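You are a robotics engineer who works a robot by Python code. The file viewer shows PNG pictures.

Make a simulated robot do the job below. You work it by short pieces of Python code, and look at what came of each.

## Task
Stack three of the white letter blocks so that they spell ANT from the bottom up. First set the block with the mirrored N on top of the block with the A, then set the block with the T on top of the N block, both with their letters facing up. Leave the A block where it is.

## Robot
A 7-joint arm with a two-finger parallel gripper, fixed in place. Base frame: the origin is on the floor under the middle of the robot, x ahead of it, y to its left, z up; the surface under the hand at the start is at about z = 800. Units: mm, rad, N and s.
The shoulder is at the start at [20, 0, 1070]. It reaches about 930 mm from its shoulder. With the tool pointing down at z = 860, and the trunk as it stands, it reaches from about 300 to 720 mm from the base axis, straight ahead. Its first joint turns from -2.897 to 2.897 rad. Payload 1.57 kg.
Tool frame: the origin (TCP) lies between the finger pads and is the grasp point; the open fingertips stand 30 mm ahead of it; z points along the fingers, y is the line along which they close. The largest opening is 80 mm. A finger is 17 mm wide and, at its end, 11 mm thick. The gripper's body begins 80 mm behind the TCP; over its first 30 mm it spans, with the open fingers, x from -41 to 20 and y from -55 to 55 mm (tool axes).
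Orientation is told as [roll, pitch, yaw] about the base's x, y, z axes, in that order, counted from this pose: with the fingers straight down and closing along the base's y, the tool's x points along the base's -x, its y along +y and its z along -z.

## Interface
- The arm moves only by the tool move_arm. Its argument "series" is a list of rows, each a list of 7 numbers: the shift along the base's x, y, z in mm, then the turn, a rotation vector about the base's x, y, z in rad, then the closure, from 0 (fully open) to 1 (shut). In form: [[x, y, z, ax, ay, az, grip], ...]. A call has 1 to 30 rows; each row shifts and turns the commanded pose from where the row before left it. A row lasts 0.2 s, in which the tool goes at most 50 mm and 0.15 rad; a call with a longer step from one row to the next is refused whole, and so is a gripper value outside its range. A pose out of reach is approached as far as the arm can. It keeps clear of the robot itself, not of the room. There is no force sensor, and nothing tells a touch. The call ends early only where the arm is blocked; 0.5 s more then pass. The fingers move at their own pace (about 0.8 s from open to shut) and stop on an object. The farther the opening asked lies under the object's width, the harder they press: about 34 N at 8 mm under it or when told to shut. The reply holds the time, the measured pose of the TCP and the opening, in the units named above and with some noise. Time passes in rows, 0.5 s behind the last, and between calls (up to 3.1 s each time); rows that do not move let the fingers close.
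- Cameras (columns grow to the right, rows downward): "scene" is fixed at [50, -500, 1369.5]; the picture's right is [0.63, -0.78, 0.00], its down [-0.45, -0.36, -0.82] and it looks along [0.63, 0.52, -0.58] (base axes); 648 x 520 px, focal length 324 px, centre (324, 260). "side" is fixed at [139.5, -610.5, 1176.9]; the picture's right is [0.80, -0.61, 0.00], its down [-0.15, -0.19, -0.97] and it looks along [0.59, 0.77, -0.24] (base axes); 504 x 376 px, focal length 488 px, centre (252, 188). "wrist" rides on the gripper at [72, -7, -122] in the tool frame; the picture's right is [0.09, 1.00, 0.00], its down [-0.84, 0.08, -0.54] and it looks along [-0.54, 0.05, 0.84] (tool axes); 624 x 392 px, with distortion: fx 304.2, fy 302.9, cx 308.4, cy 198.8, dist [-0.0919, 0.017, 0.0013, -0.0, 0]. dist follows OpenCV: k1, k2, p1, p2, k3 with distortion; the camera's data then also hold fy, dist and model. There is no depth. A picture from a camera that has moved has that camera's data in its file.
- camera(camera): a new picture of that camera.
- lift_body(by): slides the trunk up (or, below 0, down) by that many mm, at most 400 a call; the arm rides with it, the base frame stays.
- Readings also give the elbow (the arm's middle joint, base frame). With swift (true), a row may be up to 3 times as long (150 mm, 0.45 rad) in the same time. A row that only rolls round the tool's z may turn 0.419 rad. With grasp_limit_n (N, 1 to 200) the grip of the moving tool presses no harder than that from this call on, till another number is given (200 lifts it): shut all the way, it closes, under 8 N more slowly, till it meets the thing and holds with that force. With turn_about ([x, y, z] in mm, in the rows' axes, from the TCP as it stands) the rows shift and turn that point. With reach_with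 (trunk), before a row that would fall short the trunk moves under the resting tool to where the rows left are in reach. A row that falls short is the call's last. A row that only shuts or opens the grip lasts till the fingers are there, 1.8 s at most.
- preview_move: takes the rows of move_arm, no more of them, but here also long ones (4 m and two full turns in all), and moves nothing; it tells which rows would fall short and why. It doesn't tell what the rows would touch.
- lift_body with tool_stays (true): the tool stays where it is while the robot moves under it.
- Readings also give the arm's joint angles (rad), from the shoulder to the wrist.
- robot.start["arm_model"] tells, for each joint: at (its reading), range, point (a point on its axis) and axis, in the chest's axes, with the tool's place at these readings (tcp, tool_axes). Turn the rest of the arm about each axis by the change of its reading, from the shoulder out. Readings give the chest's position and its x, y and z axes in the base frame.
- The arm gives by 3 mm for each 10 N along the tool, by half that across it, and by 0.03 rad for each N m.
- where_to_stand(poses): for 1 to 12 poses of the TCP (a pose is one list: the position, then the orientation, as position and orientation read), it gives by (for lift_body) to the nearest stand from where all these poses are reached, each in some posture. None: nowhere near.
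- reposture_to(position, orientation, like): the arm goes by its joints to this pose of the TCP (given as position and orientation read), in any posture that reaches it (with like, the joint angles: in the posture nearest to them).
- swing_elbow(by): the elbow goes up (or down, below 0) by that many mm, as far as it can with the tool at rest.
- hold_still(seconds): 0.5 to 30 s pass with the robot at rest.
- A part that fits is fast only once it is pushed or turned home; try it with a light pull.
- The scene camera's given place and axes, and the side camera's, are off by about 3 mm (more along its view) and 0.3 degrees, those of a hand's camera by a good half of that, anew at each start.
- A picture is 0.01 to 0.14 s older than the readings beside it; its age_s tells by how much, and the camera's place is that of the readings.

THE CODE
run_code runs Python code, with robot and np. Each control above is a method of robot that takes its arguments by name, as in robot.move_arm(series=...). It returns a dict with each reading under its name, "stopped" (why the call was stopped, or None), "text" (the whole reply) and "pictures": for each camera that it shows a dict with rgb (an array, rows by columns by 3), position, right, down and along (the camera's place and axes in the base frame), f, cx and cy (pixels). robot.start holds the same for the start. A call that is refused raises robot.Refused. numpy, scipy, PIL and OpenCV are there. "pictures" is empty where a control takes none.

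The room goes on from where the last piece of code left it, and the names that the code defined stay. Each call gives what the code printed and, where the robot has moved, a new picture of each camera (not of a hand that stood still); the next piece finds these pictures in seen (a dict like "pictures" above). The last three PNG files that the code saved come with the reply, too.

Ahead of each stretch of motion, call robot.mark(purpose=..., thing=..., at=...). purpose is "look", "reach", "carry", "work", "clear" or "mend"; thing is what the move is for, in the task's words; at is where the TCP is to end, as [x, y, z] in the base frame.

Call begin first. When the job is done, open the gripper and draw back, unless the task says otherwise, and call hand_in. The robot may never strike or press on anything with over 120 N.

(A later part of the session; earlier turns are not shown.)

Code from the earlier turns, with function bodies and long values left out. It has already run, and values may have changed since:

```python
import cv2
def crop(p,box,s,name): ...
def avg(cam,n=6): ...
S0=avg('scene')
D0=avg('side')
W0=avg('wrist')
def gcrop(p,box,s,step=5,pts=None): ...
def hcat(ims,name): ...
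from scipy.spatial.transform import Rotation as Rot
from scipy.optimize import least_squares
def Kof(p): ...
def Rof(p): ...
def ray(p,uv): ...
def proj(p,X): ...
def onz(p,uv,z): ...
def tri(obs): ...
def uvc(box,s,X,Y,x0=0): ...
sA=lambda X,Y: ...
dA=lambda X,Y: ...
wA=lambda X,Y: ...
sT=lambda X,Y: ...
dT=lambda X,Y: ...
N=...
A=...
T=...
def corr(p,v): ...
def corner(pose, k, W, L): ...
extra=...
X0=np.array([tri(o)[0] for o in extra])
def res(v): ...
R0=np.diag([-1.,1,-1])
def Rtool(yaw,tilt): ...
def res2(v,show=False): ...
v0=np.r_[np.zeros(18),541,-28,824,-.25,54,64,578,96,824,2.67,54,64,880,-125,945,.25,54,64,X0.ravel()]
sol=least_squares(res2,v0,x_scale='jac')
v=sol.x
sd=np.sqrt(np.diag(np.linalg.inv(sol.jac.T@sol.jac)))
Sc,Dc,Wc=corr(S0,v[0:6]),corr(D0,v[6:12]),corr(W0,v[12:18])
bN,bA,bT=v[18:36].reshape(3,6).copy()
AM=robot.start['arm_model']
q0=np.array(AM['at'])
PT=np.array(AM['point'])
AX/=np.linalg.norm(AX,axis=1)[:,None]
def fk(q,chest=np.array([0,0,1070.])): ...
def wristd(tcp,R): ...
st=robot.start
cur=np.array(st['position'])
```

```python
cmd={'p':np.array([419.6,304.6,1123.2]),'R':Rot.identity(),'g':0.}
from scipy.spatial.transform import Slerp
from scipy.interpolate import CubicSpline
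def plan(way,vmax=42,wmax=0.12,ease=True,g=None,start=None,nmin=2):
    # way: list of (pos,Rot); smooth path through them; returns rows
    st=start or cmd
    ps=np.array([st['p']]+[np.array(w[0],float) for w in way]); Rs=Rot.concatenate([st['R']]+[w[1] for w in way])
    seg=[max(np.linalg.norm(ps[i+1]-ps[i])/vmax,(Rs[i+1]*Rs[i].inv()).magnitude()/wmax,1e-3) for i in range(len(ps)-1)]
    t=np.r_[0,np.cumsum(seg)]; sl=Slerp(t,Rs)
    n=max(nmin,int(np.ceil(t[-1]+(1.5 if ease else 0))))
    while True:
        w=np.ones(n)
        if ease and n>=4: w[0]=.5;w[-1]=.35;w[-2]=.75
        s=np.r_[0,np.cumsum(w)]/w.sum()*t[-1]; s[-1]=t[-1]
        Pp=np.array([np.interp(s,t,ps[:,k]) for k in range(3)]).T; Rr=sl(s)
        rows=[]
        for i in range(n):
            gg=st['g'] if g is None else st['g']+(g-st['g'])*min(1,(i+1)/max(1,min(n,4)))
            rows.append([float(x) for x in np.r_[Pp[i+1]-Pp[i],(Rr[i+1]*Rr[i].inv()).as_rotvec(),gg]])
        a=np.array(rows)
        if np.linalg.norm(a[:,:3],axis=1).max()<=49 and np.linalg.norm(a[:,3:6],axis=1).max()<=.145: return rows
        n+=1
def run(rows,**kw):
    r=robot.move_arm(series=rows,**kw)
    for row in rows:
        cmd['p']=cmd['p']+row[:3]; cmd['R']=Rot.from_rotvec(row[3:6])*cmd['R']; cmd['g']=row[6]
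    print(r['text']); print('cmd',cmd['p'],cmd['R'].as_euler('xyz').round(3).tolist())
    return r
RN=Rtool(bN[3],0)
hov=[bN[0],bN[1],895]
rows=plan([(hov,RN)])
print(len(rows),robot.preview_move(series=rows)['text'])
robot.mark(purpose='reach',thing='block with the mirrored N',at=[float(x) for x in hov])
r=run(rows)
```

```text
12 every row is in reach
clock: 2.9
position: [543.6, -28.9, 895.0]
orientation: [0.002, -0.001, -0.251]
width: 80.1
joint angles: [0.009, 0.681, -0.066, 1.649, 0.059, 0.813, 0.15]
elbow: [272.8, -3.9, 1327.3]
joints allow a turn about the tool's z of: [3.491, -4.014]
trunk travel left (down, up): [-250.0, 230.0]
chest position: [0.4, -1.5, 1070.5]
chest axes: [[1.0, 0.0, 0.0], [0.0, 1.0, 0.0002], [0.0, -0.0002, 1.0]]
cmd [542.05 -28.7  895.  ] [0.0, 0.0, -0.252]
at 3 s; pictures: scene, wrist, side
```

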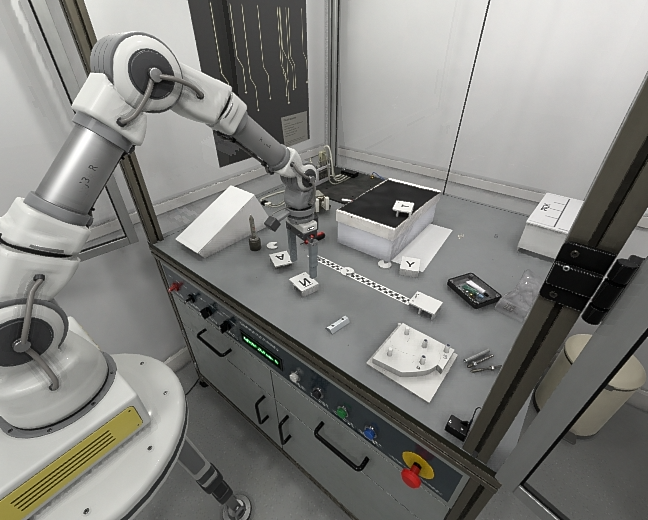

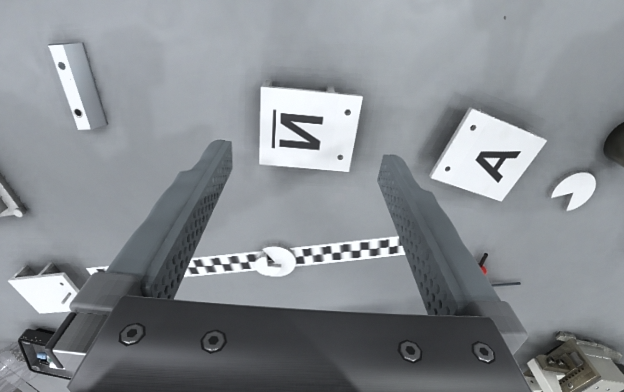

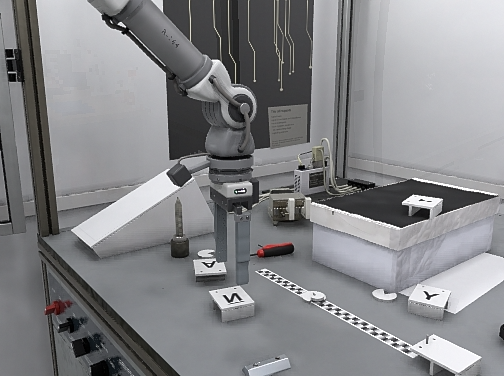

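```python
def avg(cam,n=6):
    rs=[robot.camera(camera=cam) for i in range(n)]
    ps=[r['pictures'][cam] for r in rs]
    p=dict(ps[0]); p['rgb']=np.mean([q['rgb'].astype(float) for q in ps],0).round().astype(np.uint8)
    for k in ['position','right','down','along']: p[k]=np.mean([q[k] for q in ps],0)
    if 'position' in rs[0]:
        p['tcp']=np.mean([r['position'] for r in rs],0); p['ori']=np.mean([r['orientation'] for r in rs],0)
    return p
W1=avg('wrist');S1=avg('scene');D1=avg('side')
print(W1['position'],W1.get('tcp'),W1.get('ori'))
from scipy.ndimage import map_coordinates
def refine_quad(p,cs,half=3.0,trim=(.12,.88)):
    g=p['rgb'].astype(float).mean(2); cs=np.array(cs,float); K=Kof(p); dist=np.array(p.get('dist',np.zeros(5)),float)
    for it in range(2):
        c=cs.mean(0); lines=[]
        for i in range(4):
            a,b=cs[i],cs[(i+1)%4]; d=(b-a)/np.linalg.norm(b-a); n=np.array([d[1],-d[0]])
            if n@((a+b)/2-c)<0: n=-n
            pts=[]
            for t in np.linspace(*trim,40):
                o=a+(b-a)*t; s=np.arange(-half,half+.01,.1)
                pr=map_coordinates(g,[o[1]+s*n[1],o[0]+s*n[0]],order=3,mode='nearest')
                gr=-np.gradient(pr); k=gr.argmax(); m=(gr>gr[k]*.6)&(abs(s-s[k])<1.2)
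                pts.append(o+n*(s[m]*gr[m]).sum()/gr[m].sum())
            u=cv2.undistortPoints(np.array(pts)[:,None],K,dist)[:,0]
            vx,vy,x,y=cv2.fitLine((u*300).astype(np.float32),cv2.DIST_HUBER,0.5,.001,.001).ravel()
            lines.append(np.cross([x/300,y/300,1],[x/300+vx,y/300+vy,1]))
        out=[]
        for i in range(4):
            X=np.cross(lines[i-1],lines[i]);X=X/X[2]
            out.append(cv2.projectPoints(X[None].astype(float),np.zeros(3),np.zeros(3),K,dist)[0][0,0])
        cs=np.array(out)
    return cs
keys=['tl','tr','br','bl']
qN=refine_quad(W1,[(363,96),(349,172),(259,164),(261,86)])
qA=refine_quad(W1,[(430,177),(470,108),(547,139),(502,201)])
print(qN,qA)
for q in (qN,qA):
    X=np.array([onz(W1,u,824) for u in q]);print(X,X.mean(0),[np.linalg.norm(X[i]-X[i-1]).round(1) for i in range(4)])
gcrop(W1,(240,60,570,220),4,step=10,pts=np.r_[qN,qA]).save('a.png')
hcat([gcrop(S1,(260,230,330,305),9),gcrop(D1,(185,240,265,330),8)],'b.png')
```

```text
[ 471.6  -17.7 1016.3] None None
[[362.43  96.22]
 [348.52 171.52]
 [258.79 163.82]
 [260.31  84.83]] [[427.35 176.7 ]
 [468.83 106.76]
 [547.   139.92]
 [500.97 201.1 ]]
[[523.99   8.7  824.  ]
 [575.93  -4.85 824.  ]
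 [559.71 -66.53 824.  ]
 [507.06 -52.65 824.  ]] [541.67 -28.84 824.  ] [np.float64(63.6), np.float64(53.7), np.float64(63.8), np.float64(54.4)]
[[589.13  51.97 824.  ]
 [540.39  77.27 824.  ]
 [571.95 137.68 824.  ]
 [620.56 112.42 824.  ]] [580.51  94.83 824.  ] [np.float64(68.1), np.float64(54.9), np.float64(68.2), np.float64(54.8)]
at 3 s; pictures: a.png, b.png
```

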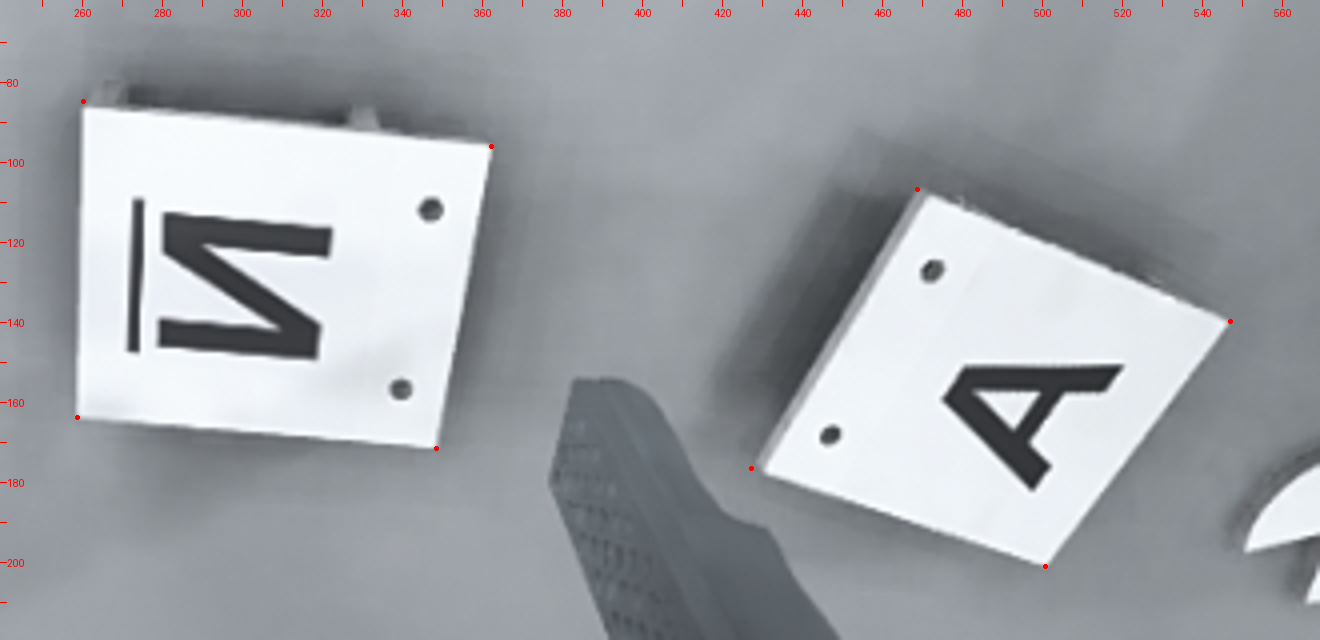

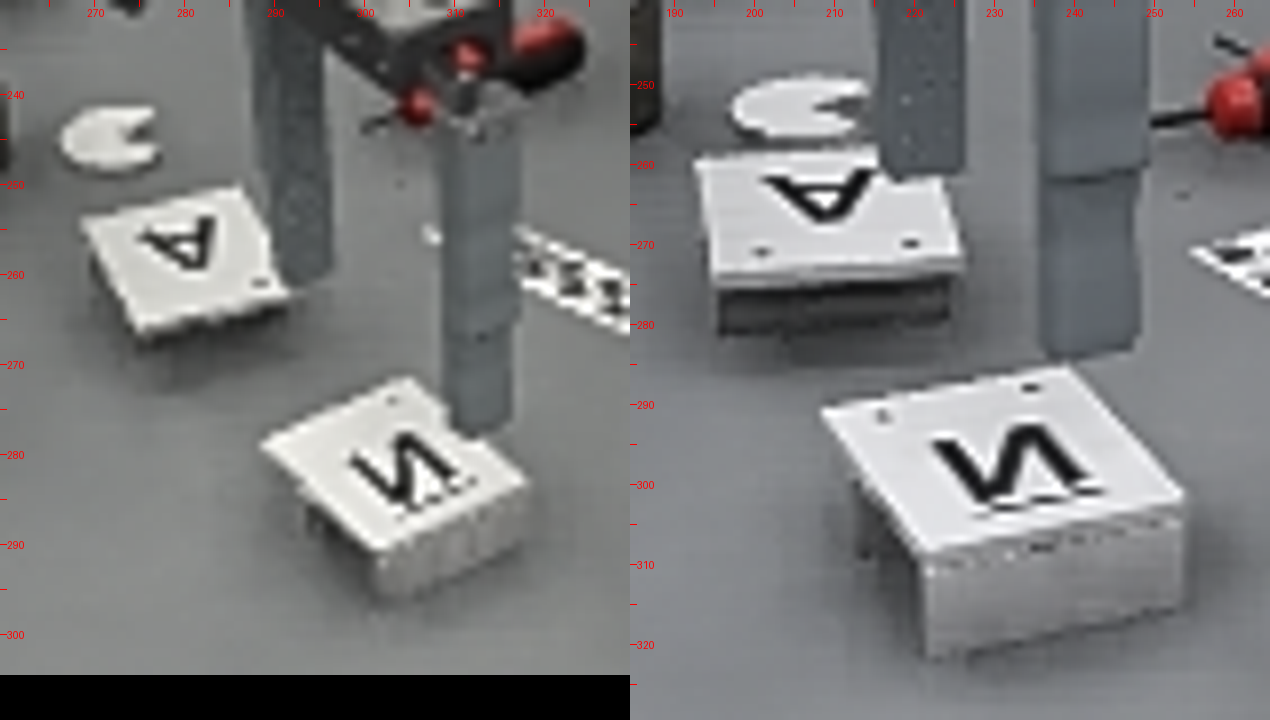

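```python
def blob(p,uv,r=4):
    g=p['rgb'].astype(float).mean(2); u,v_=int(round(uv[0])),int(round(uv[1]))
    a=g[v_-r:v_+r+1,u-r:u+r+1]; w=np.clip(np.median(a)-a-15,0,None); Y,X=np.mgrid[v_-r:v_+r+1,u-r:u+r+1]
    return np.array([(w*X).sum(),(w*Y).sum()])/w.sum()
holes={'N1':[(W0,blob(W0,wA(409,279),3)),(W1,blob(W1,(347.3,111.7),5))],'N2':[(W0,blob(W0,wA(408,444),3)),(W1,blob(W1,(339.8,156.7),5))],
'A1':[(W0,blob(W0,wA(908,433),3)),(W1,blob(W1,(472.5,127),5))],'A2':[(W0,blob(W0,wA(850,580),3)),(W1,blob(W1,(447,168),5))]}
for k,o in holes.items(): print(k,*tri(o))
tcp=np.array(r['position']);Rt=Rot.from_euler('xyz',r['orientation']).as_matrix()@R0
tips=np.array([[sx*8.5,sy*y,30] for sy in (-1,1) for y in (40,51) for sx in (-1,1)])
TX=tcp+tips@Rt.T
hcat([gcrop(W1,(190,120,260,200),8,pts=proj(W1,TX)),gcrop(W1,(360,130,430,210),8,pts=proj(W1,TX))],'a.png')
blk=np.array([corner(bN[:4],k,54,63.7) for k in keys]); ft=blk.copy();ft[:,2]=800
hcat([gcrop(S1,(280,245,330,305),12,pts=proj(corr(S1,v[:6]),np.r_[TX,blk,ft])),gcrop(D1,(205,250,260,330),10,pts=proj(corr(D1,v[6:12]),np.r_[TX,blk,ft]))],'b.png')
```

```text
N1 [532.65  -1.71 824.43] [[-0.0, -0.1], [0.1, 0.3]]
N2 [563.6   -9.87 824.52] [[-0.0, -0.2], [0.1, 0.5]]
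A1 [555.13  81.17 824.55] [[-0.0, -0.2], [0.1, 0.4]]
A2 [584.19  65.91 824.84] [[0.0, -0.2], [0.0, 0.4]]
at 3 s; pictures: a.png, b.png
```

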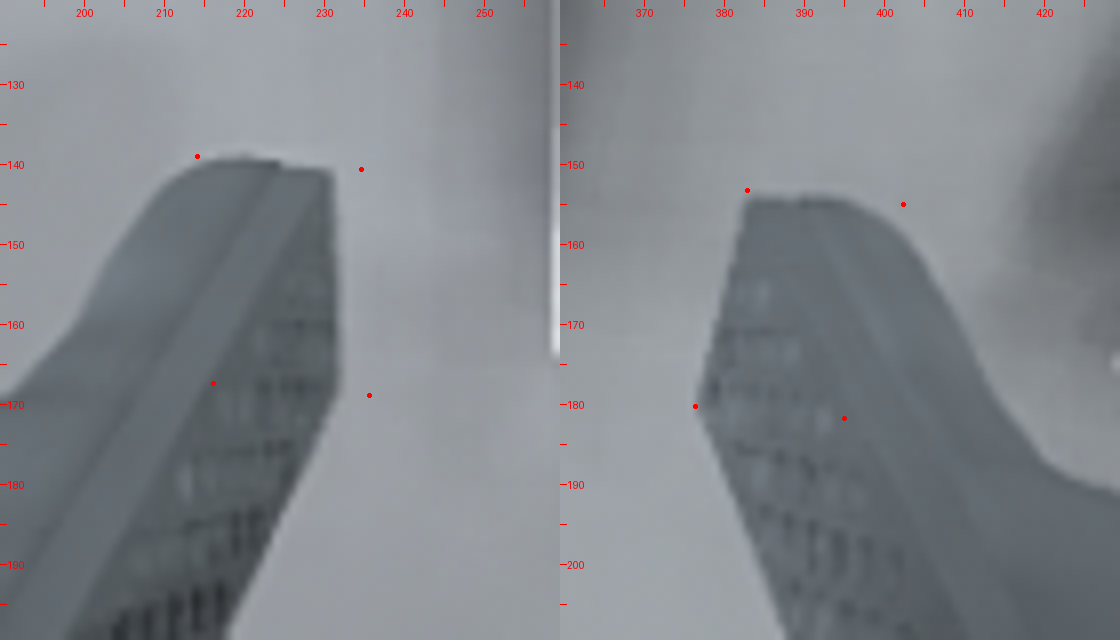

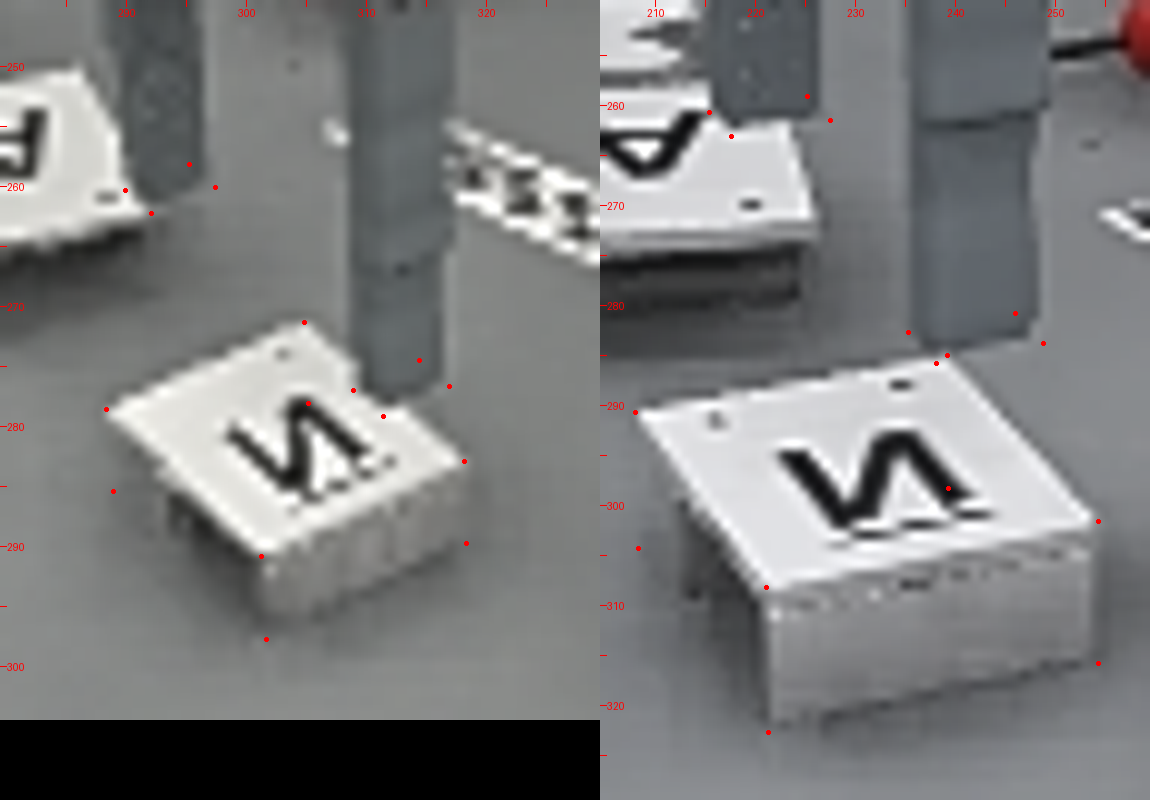

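```python
gp=[540.6,-27.9,838.5]
robot.mark(purpose='reach',thing='block with the mirrored N',at=gp)
rows=plan([(gp,RN)],vmax=22)
rows+=[[0,0,0,0,0,0,0.]]+[[0,0,0,0,0,0,1.]]
r=run(rows,grasp_limit_n=15)
```

```text
clock: 5.5
position: [541.0, -28.8, 838.6]
orientation: [0.002, -0.001, -0.251]
width: 63.4
joint angles: [0.012, 0.78, -0.059, 1.663, 0.066, 0.698, 0.147]
elbow: [299.1, -5.4, 1304.9]
joints allow a turn about the tool's z of: [3.491, -4.014]
trunk travel left (down, up): [-250.0, 230.0]
chest position: [0.4, -1.4, 1070.5]
chest axes: [[1.0, 0.0, 0.0], [0.0, 1.0, 0.0], [0.0, 0.0, 1.0]]
cmd [540.6 -27.9 838.5] [0.0, 0.0, -0.252]
at 6 s; pictures: scene, wrist, side
```

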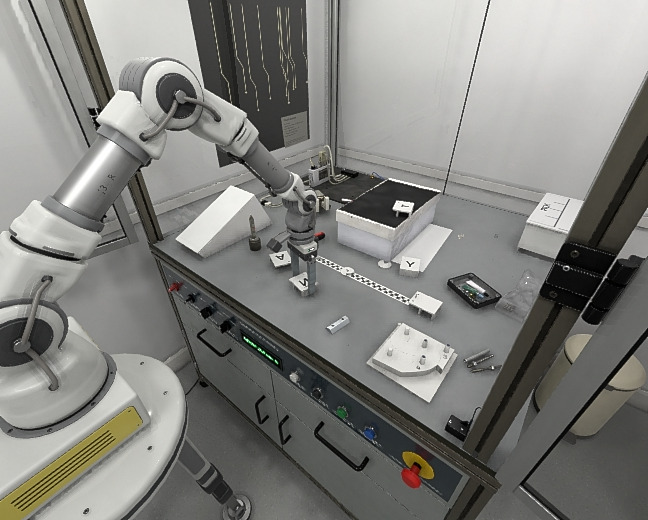

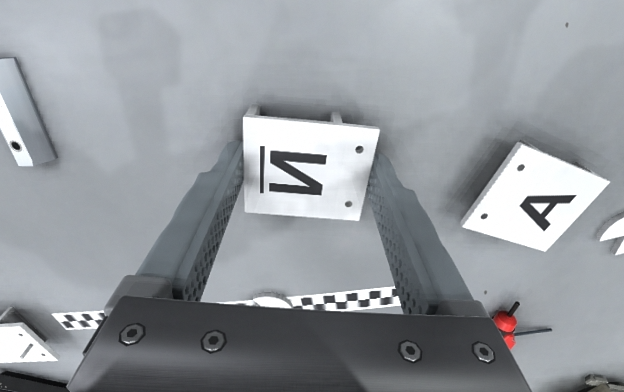

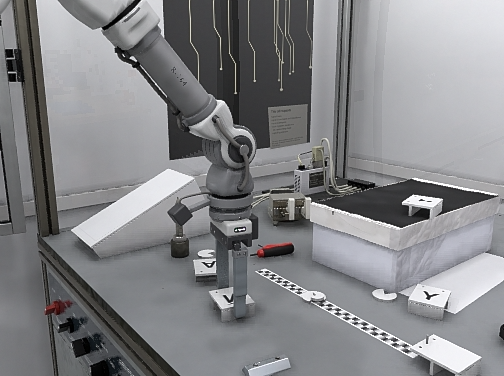

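```python
W2=avg('wrist');r2=r
qN2=refine_quad(W2,[(380,128),(360,220),(245,211),(243,115)],half=2.0)
qA2=refine_quad(W2,[(465,228),(523,144),(610,181),(545,252)],half=1.6)
for q in (qN2,qA2):
    X=np.array([onz(W2,u,824.5) for u in q]);print(q,X,X.mean(0),[np.linalg.norm(X[i]-X[i-1]).round(1) for i in range(4)])
h2={'N1':(359.5,149.5),'N2':(348.5,204),'A1':(521,167),'A2':(484,216)}
for k in holes: 
    holes[k]=holes[k][:2]+[(W2,blob(W2,h2[k],6))]; print(k,*tri(holes[k]), onz(W2,holes[k][2][1],824.5))
gcrop(W2,(225,90,400,235),7,step=10,pts=qN2).save('a.png')
gcrop(W2,(450,125,624,265),7,step=10,pts=qA2).save('b.png')
```

```text
[[379.84 127.41]
 [358.54 220.25]
 [244.09 211.97]
 [242.44 113.75]] [[523.5    7.69 824.5 ]
 [575.85  -6.03 824.5 ]
 [560.2  -67.34 824.5 ]
 [507.1  -53.38 824.5 ]] [541.66 -29.76 824.5 ] [np.float64(63.2), np.float64(54.1), np.float64(63.3), np.float64(54.9)]
[[461.56 226.65]
 [521.78 143.53]
 [610.52 180.96]
 [544.88 251.36]] [[590.33  52.92 824.5 ]
 [541.74  78.04 824.5 ]
 [572.05 136.09 824.5 ]
 [620.62 110.91 824.5 ]] [581.18  94.49 824.5 ] [np.float64(65.4), np.float64(54.7), np.float64(65.5), np.float64(54.7)]
N1 [532.99  -2.17 823.82] [[-0.0, -0.1], [-0.7, 0.6], [1.0, -0.5]] [532.88  -2.77 824.5 ]
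N2 [563.94 -10.31 824.  ] [[-0.0, -0.2], [-0.6, 0.7], [0.9, -0.4]] [563.76 -10.83 824.5 ]
A1 [555.47  80.94 824.06] [[0.0, -0.1], [-0.7, 0.7], [0.9, -0.5]] [555.4   80.16 824.5 ]
A2 [584.56  65.63 824.31] [[0.0, -0.1], [-0.7, 0.6], [0.9, -0.3]] [584.52  65.02 824.5 ]
at 6 s; pictures: a.png, b.png
```

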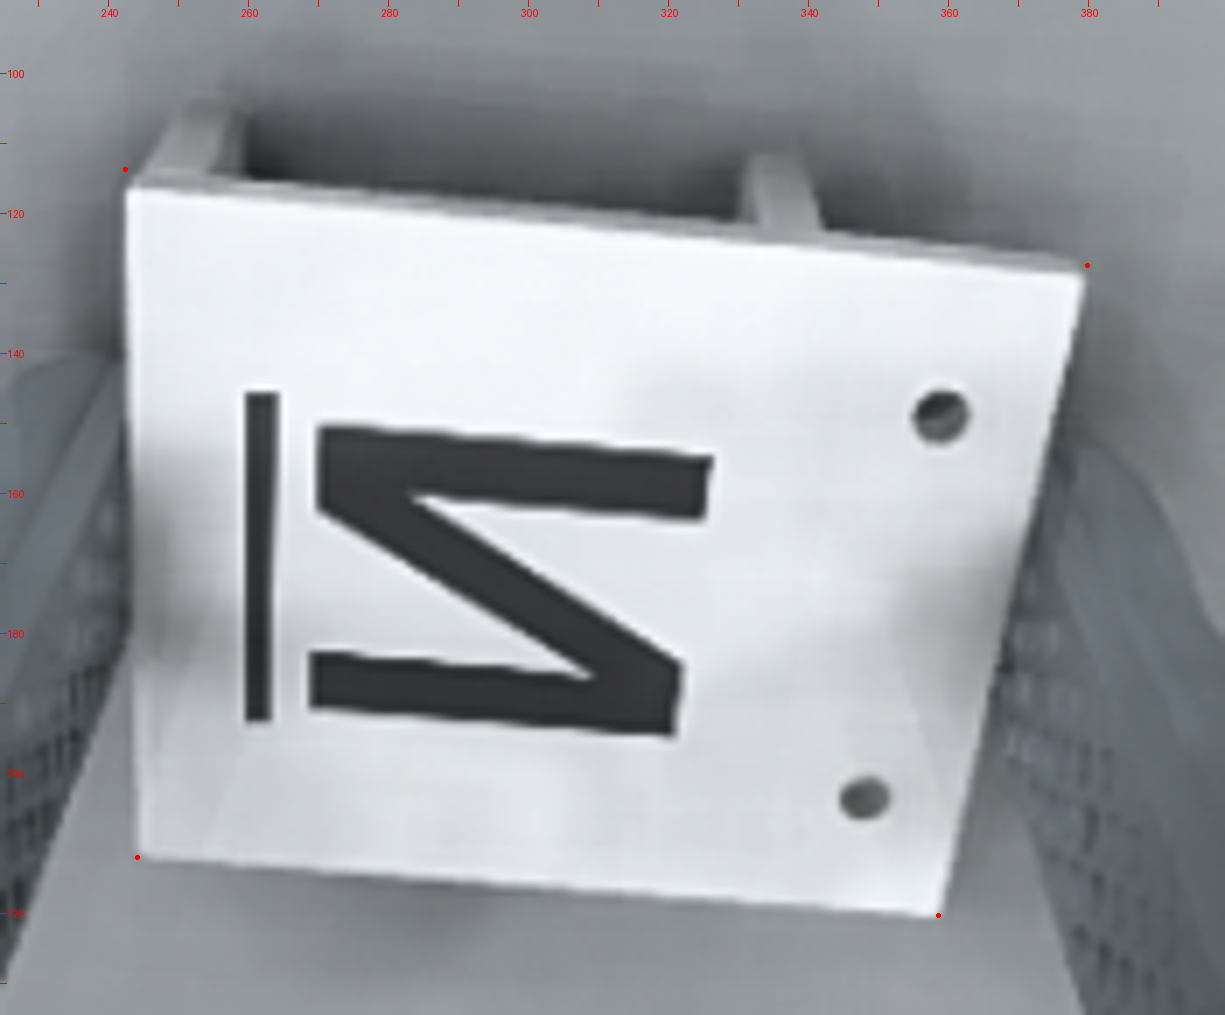

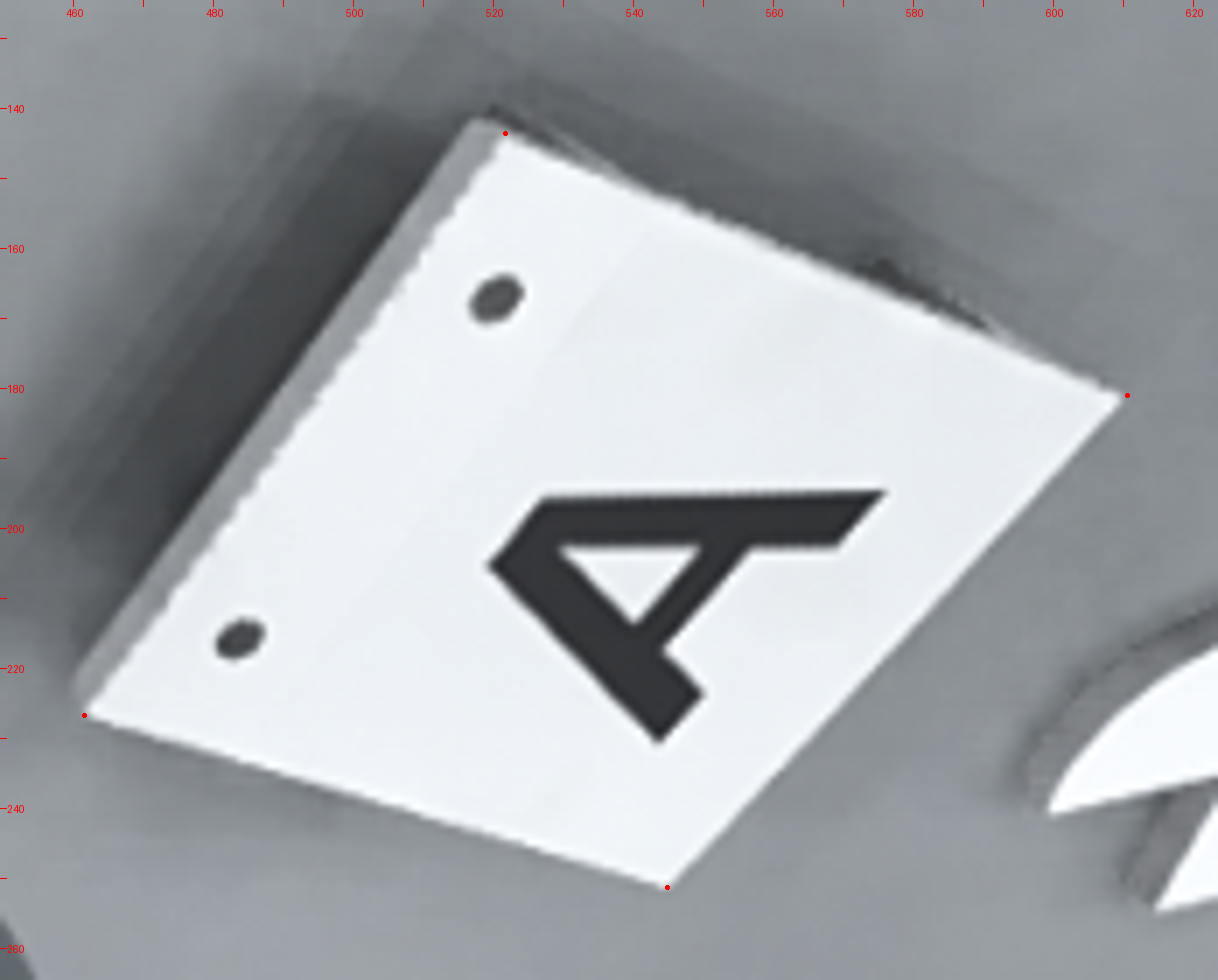

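```python
RA=Rtool(bN[3]-np.radians(12.65),0)
Rm=lambda f:Rtool(bN[3]-np.radians(12.65)*f,0)
pl=[581.5,99.0,862.5]
robot.mark(purpose='carry',thing='block with the mirrored N',at=pl)
rows=plan([([541.5,-25,868],RN),([551,6,887],Rm(.25)),([577,86,887],Rm(.92)),([581.5,99,872],RA)],vmax=30)
r=run(rows)
```

```text
clock: 7.6
position: [581.7, 99.8, 871.6]
orientation: [0.004, -0.006, -0.471]
width: 63.4
joint angles: [-0.248, 0.826, -0.113, 1.452, 0.11, 0.864, 0.569]
elbow: [302.4, 65.3, 1287.3]
joints allow a turn about the tool's z of: [2.967, -4.189]
trunk travel left (down, up): [-250.0, 230.0]
chest position: [0.3, -1.5, 1070.5]
chest axes: [[1.0, 0.0, 0.0001], [0.0, 1.0, 0.0001], [-0.0001, -0.0001, 1.0]]
cmd [581.5  99.  872. ] [0.0, 0.0, -0.473]
at 8 s; pictures: scene, wrist, side
```

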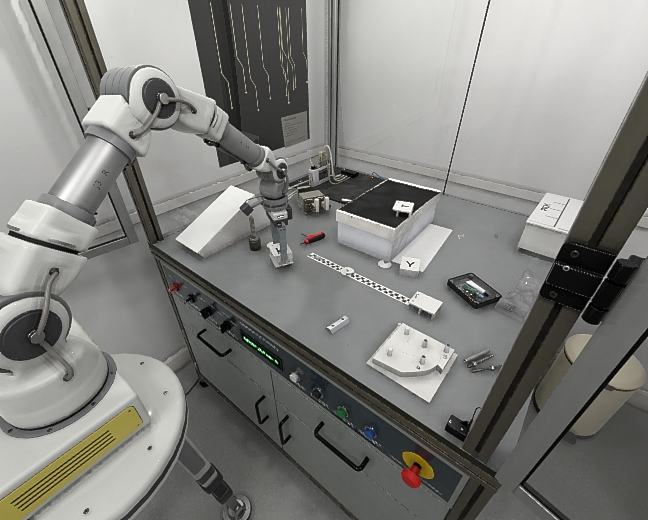

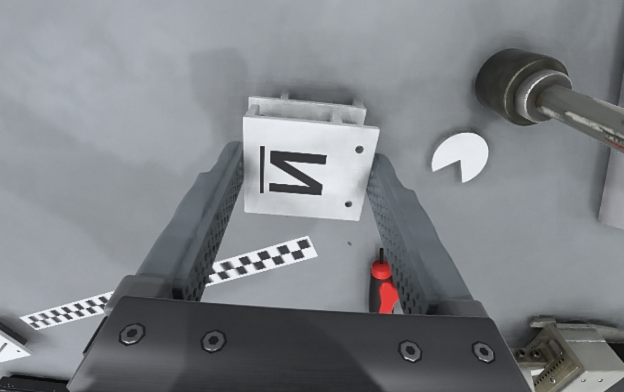

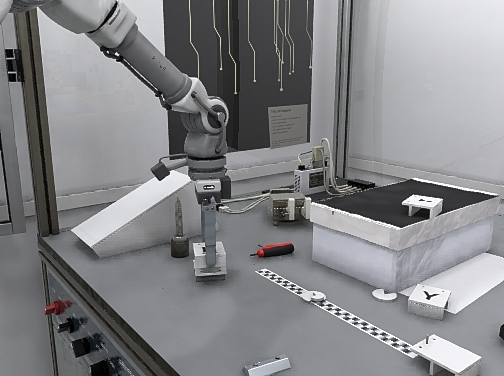

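```python
W3=avg('wrist');D3=avg('side');r3=r
qN3=refine_quad(W3,qN2,half=2.0)
X=np.array([onz(W3,u,824.5+33.0) for u in qN3]);print(qN3-qN2,X,X.mean(0))
Acs=np.array([[590.33,52.92,824.5],[541.74,78.04,824.5],[572.05,136.09,824.5],[620.62,110.91,824.5]])
gcrop(W3,(230,80,400,150),8,step=10,pts=proj(W3,Acs)).save('a.png')
gcrop(D3,(180,230,240,290),14).save('b.png')
```

```text
[[-0.38  1.67]
 [-0.18 -0.09]
 [-0.03 -0.  ]
 [-0.01  1.76]] [[572.4  137.75 857.5 ]
 [619.93 113.2  857.5 ]
 [591.18  56.7  857.5 ]
 [542.97  81.58 857.5 ]] [581.62  97.31 857.5 ]
at 8 s; pictures: a.png, b.png
```

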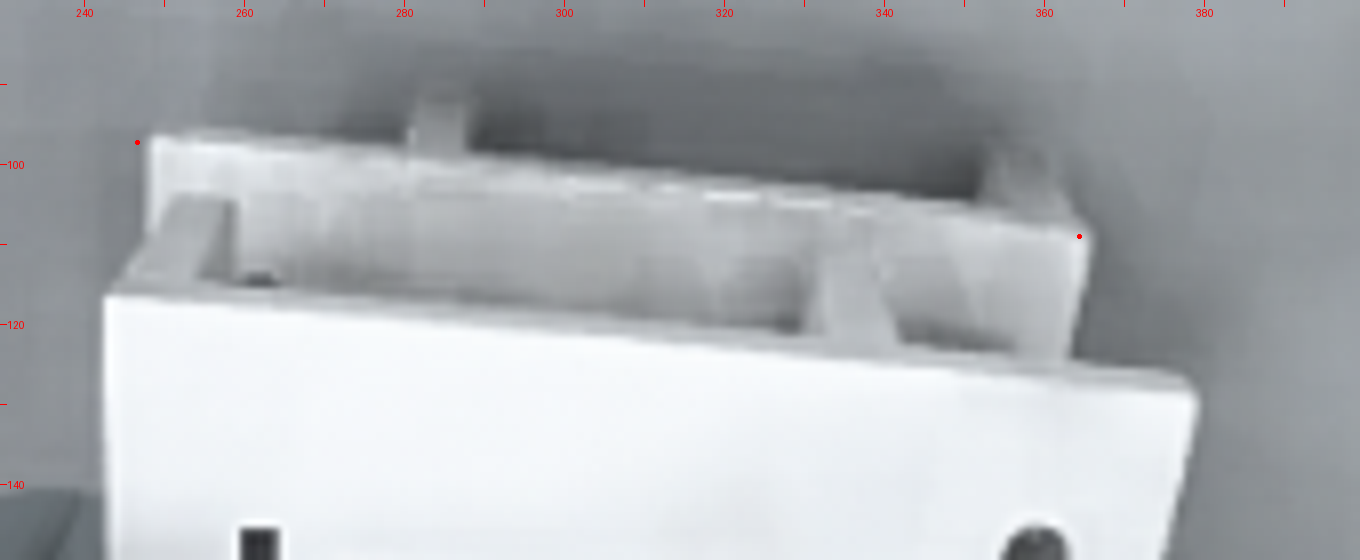

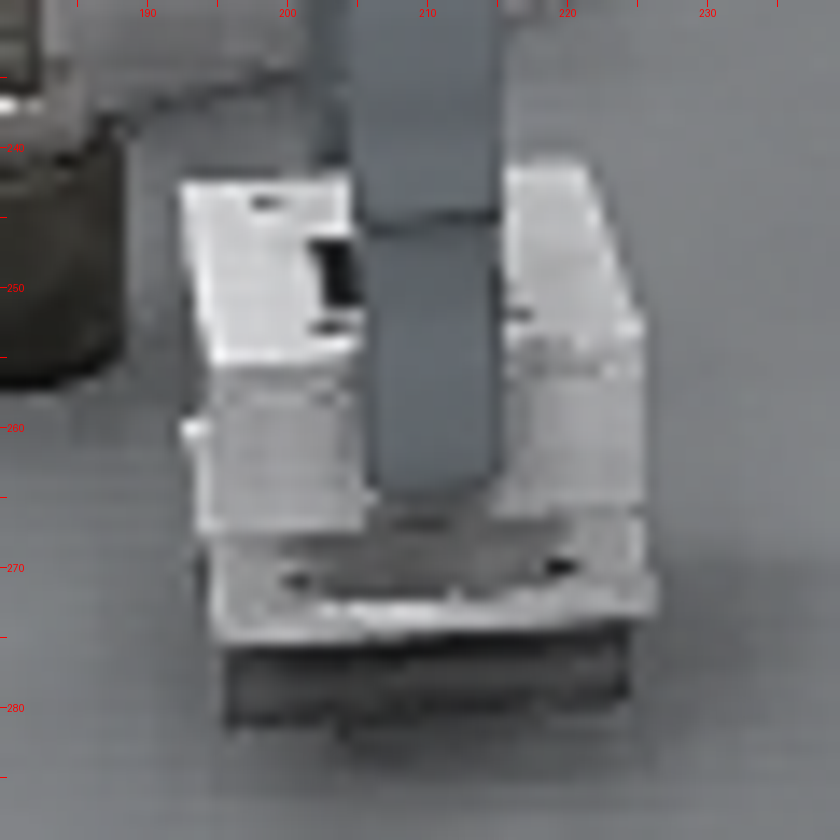

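```python
sp=[(W0,blob(W0,(172,108.5),3)),(W1,blob(W1,(505,17.5),3)),(W2,blob(W2,(567,25),4))]
print(sp[0][1],sp[1][1],sp[2][1],tri(sp))
print(tri([(W3,blob(W3,(349.5,243.5),4)),(Sc,sA(445,103)),(Dc,dA(1322,130))]))
# foot heights from side camera, vertical edge under the known plate corner
for k,uv_top,uv_ft in (('bl',dA(1031,531),dA(1032,650)),('br',dA(1326,468),dA(1324,592))):
    Xc=onz(Dc,uv_top,824.)
    zs=np.arange(795,806,.1); vs=[proj(Dc,[Xc[0],Xc[1],z])[0][1] for z in zs]
    print(k,Xc,zs[np.argmin(abs(np.array(vs)-uv_ft[1]))])
```

```text
[172.   108.59] [504.42  17.21] [566.44  24.43] (array([491.88, 106.52, 800.75]), [[0.1, 0.1], [-0.9, 0.7], [1.3, -1.0]])
(array([682.66,  94.7 , 801.34]), [[-0.2, -1.3], [0.1, -0.2], [0.1, -0.2]])
bl [507.65 -53.62 824.  ] 802.2000000000016
br [560.19 -65.58 824.  ] 800.7000000000013
at 8 s; pictures: none, as the robot has not moved
```

```python
pl=[582.1,99.4,861.7]
robot.mark(purpose='carry',thing='block with the mirrored N',at=pl)
rows=plan([(pl,RA)],vmax=5)
r=run(rows)
W4=avg('wrist');D4=avg('side')
print(refine_quad(W4,qN3,half=2.0)-qN3, blob(W4,h2['N1'],6)-blob(W3,h2['N1'],6))
gcrop(W4,(230,80,400,150),8,step=10,pts=proj(W4,Acs)).save('a.png')
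gcrop(D4,(180,230,240,290),14).save('b.png')
```

```text
clock: 8.6
position: [582.4, 100.3, 861.7]
orientation: [0.003, -0.003, -0.47]
width: 63.4
joint angles: [-0.248, 0.845, -0.112, 1.445, 0.112, 0.852, 0.569]
elbow: [302.7, 69.1, 1283.7]
joints allow a turn about the tool's z of: [2.967, -4.189]
trunk travel left (down, up): [-250.0, 230.0]
chest position: [0.3, -1.4, 1070.6]
chest axes: [[1.0, 0.0, 0.0001], [0.0, 1.0, 0.0], [-0.0001, 0.0, 1.0]]
cmd [582.1  99.4 861.7] [0.0, 0.0, -0.473]
[[-0.07  0.31]
 [-0.01  0.09]
 [-0.09 -0.06]
 [ 0.02 -0.11]] [-0.03 -0.05]
at 9 s; pictures: scene, wrist, side, a.png, b.png
```

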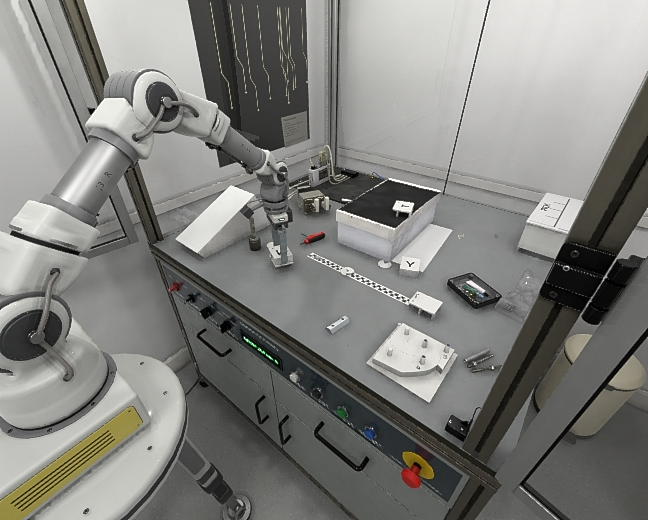

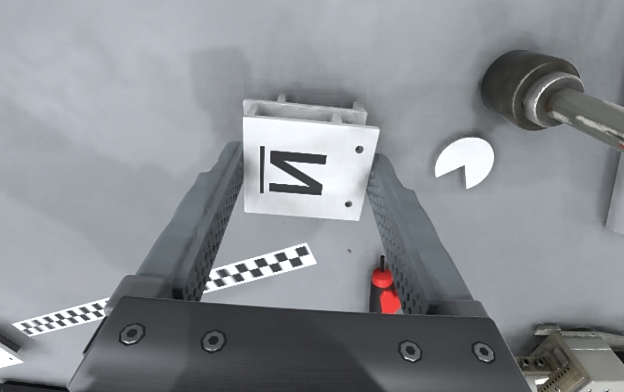

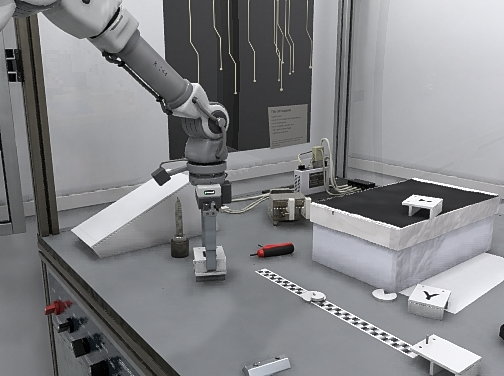

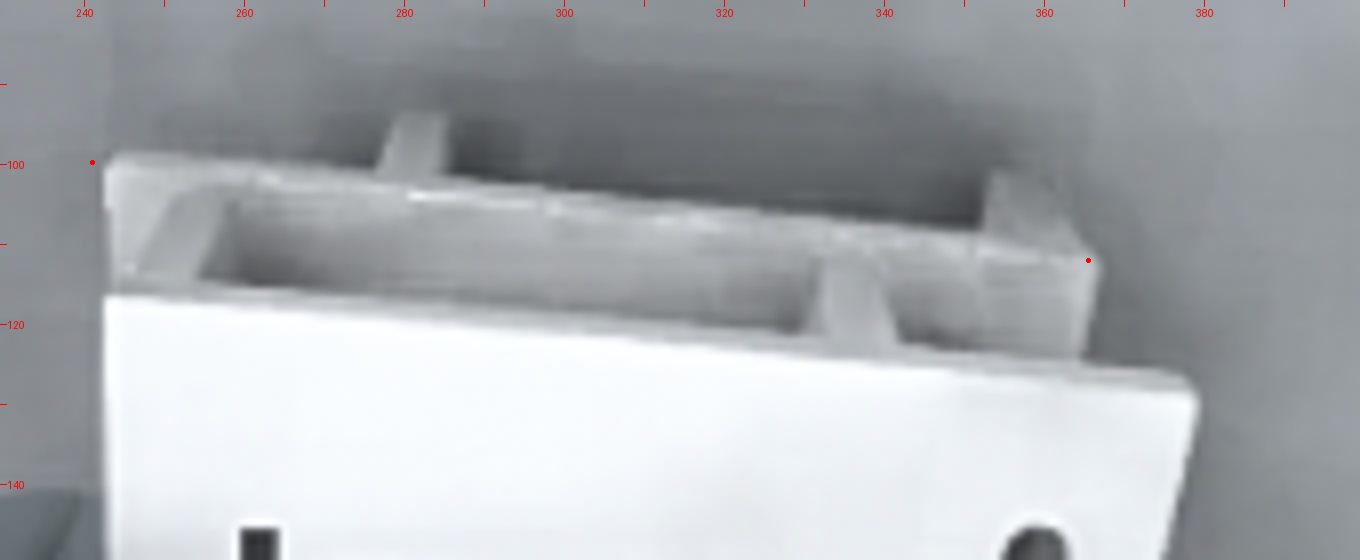

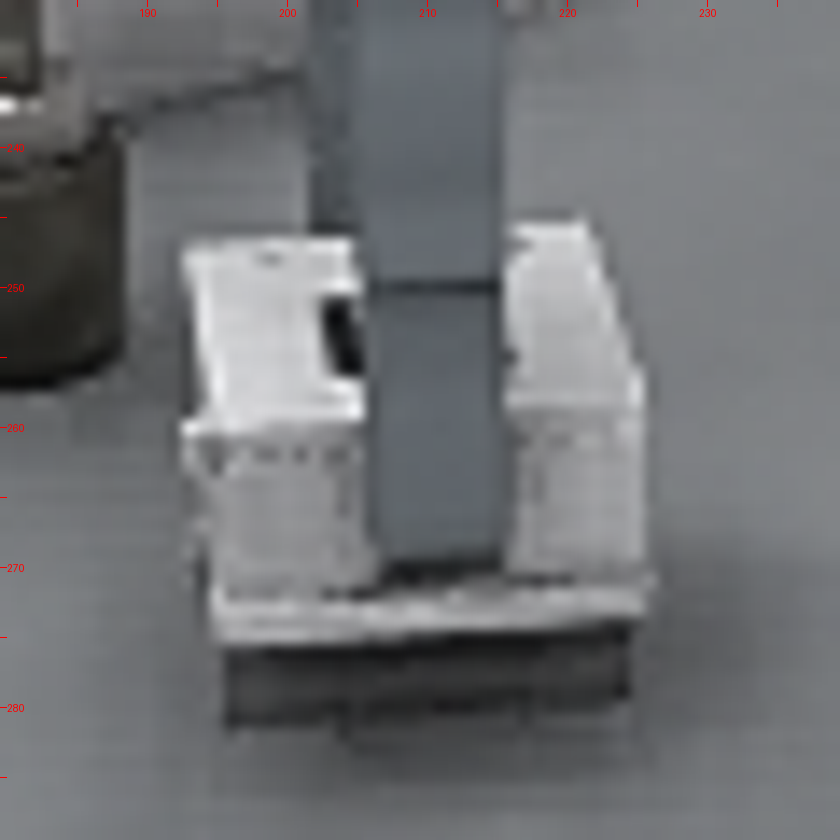

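```python
d=np.radians
up=[582.1,99.4,905]
pre=[806,-150,1003]
r_up=plan([(up,RA)],vmax=30,ease=False)
r_up=[row[:6]+[0.] for row in r_up]
st1={'p':np.array(up,float),'R':RA,'g':0.}
r_go=plan([([600,80,950],Rtool(d(-22),d(7))),([690,-25,1000],Rtool(d(-3),d(31))),(pre,Rtool(d(17),d(59)))],start=st1,vmax=40,wmax=.11)
print(len(r_go),robot.preview_move(series=r_up+r_go)['text'])
robot.mark(purpose='clear',thing='block with the mirrored N',at=up)
r=run([[0,0,0,0,0,0,0.]]+r_up)
print(r['width'])
```

```text
14 every row is in reach
clock: 9.9
position: [583.7, 97.7, 904.4]
orientation: [-0.002, 0.0, -0.469]
width: 80.2
joint angles: [-0.25, 0.78, -0.12, 1.426, 0.103, 0.942, 0.574]
elbow: [291.1, 63.4, 1303.7]
joints allow a turn about the tool's z of: [2.967, -4.189]
trunk travel left (down, up): [-250.0, 230.0]
chest position: [0.5, -1.4, 1070.5]
chest axes: [[1.0, 0.0, -0.0001], [0.0, 1.0, 0.0], [0.0001, 0.0, 1.0]]
cmd [582.1  99.4 905. ] [0.0, 0.0, -0.473]
80.2
at 10 s; pictures: scene, wrist, side
```

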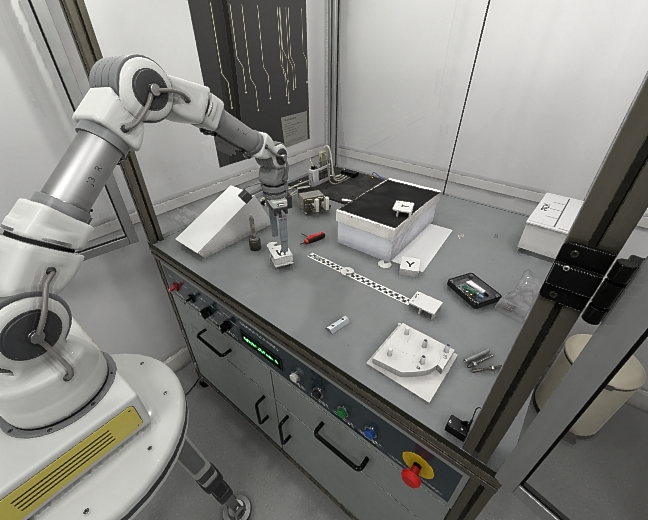

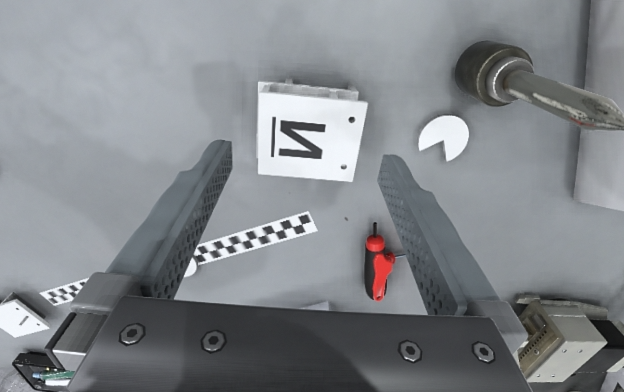

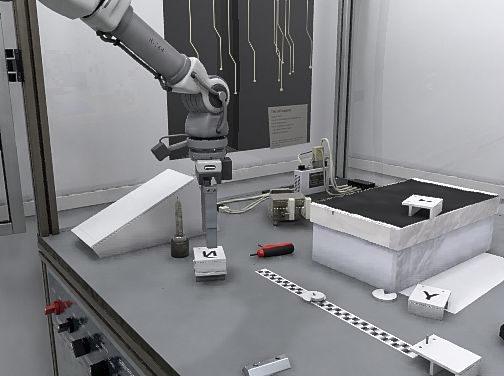

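```python
W5=avg('wrist')
qN5=refine_quad(W5,[(367,103),(352,182),(258,174),(258,93)],half=2.0)
NX=np.array([onz(W5,u,847.3) for u in qN5]);print(NX,NX.mean(0),[np.linalg.norm(NX[i]-NX[i-1]).round(1) for i in range(4)])
robot.mark(purpose='reach',thing='block with the T',at=[float(x) for x in pre])
r=run(r_go)
```

```text
[[574.86 139.24 847.3 ]
 [623.09 114.5  847.3 ]
 [593.96  57.31 847.3 ]
 [544.99  81.54 847.3 ]] [584.23  98.15 847.3 ] [np.float64(65.0), np.float64(54.2), np.float64(64.2), np.float64(54.6)]
clock: 13.2
position: [806.1, -150.8, 1005.2]
orientation: [-0.01, -1.027, 0.304]
width: 80.2
joint angles: [0.695, 1.11, 0.806, 1.065, 0.026, 0.312, -0.895]
elbow: [290.6, -196.7, 1207.6]
joints allow a turn about the tool's z of: [4.538, -2.793]
trunk travel left (down, up): [-250.0, 230.0]
chest position: [0.4, -1.3, 1070.5]
chest axes: [[1.0, -0.0001, 0.0], [0.0001, 1.0, -0.0001], [0.0, 0.0001, 1.0]]
cmd [ 806. -150. 1003.] [-0.0, -1.03, 0.297]
at 13 s; pictures: scene, wrist, side
```

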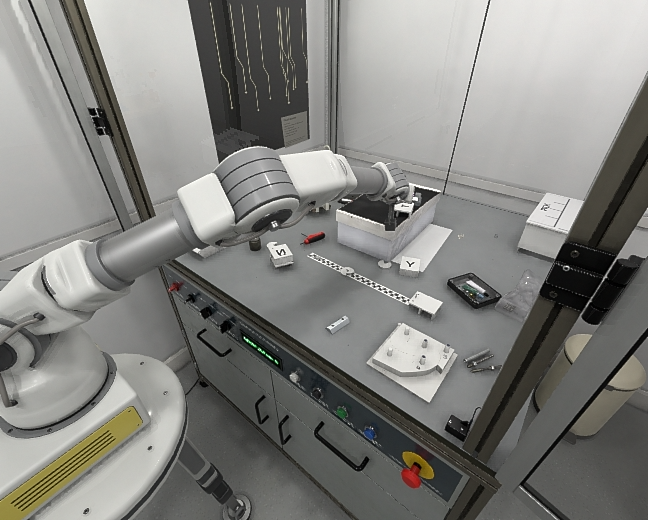

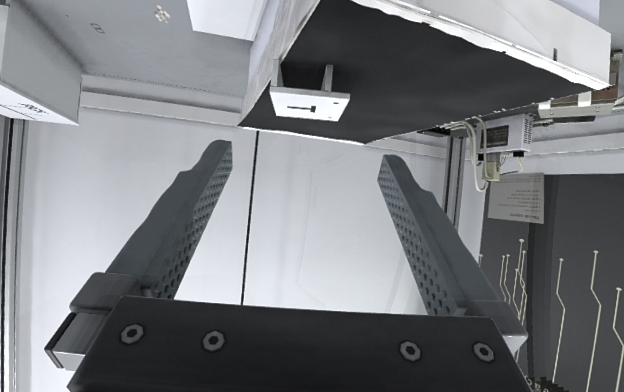

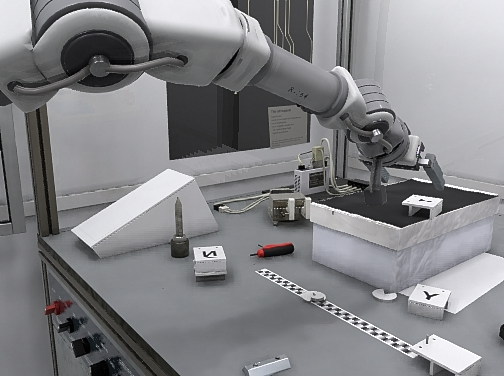

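```python
W6=avg('wrist');D6=avg('side');S6=avg('scene');r6=r
Tc=np.array([corner(bT[:4],k,bT[4],bT[5]) for k in keys])
gcrop(W6,(255,45,365,130),12,pts=proj(W6,Tc)).save('a.png')
gcrop(W6,(255,45,365,130),12).rotate(180).save('b.png')
```

```text
at 13 s; pictures: a.png, b.png
```

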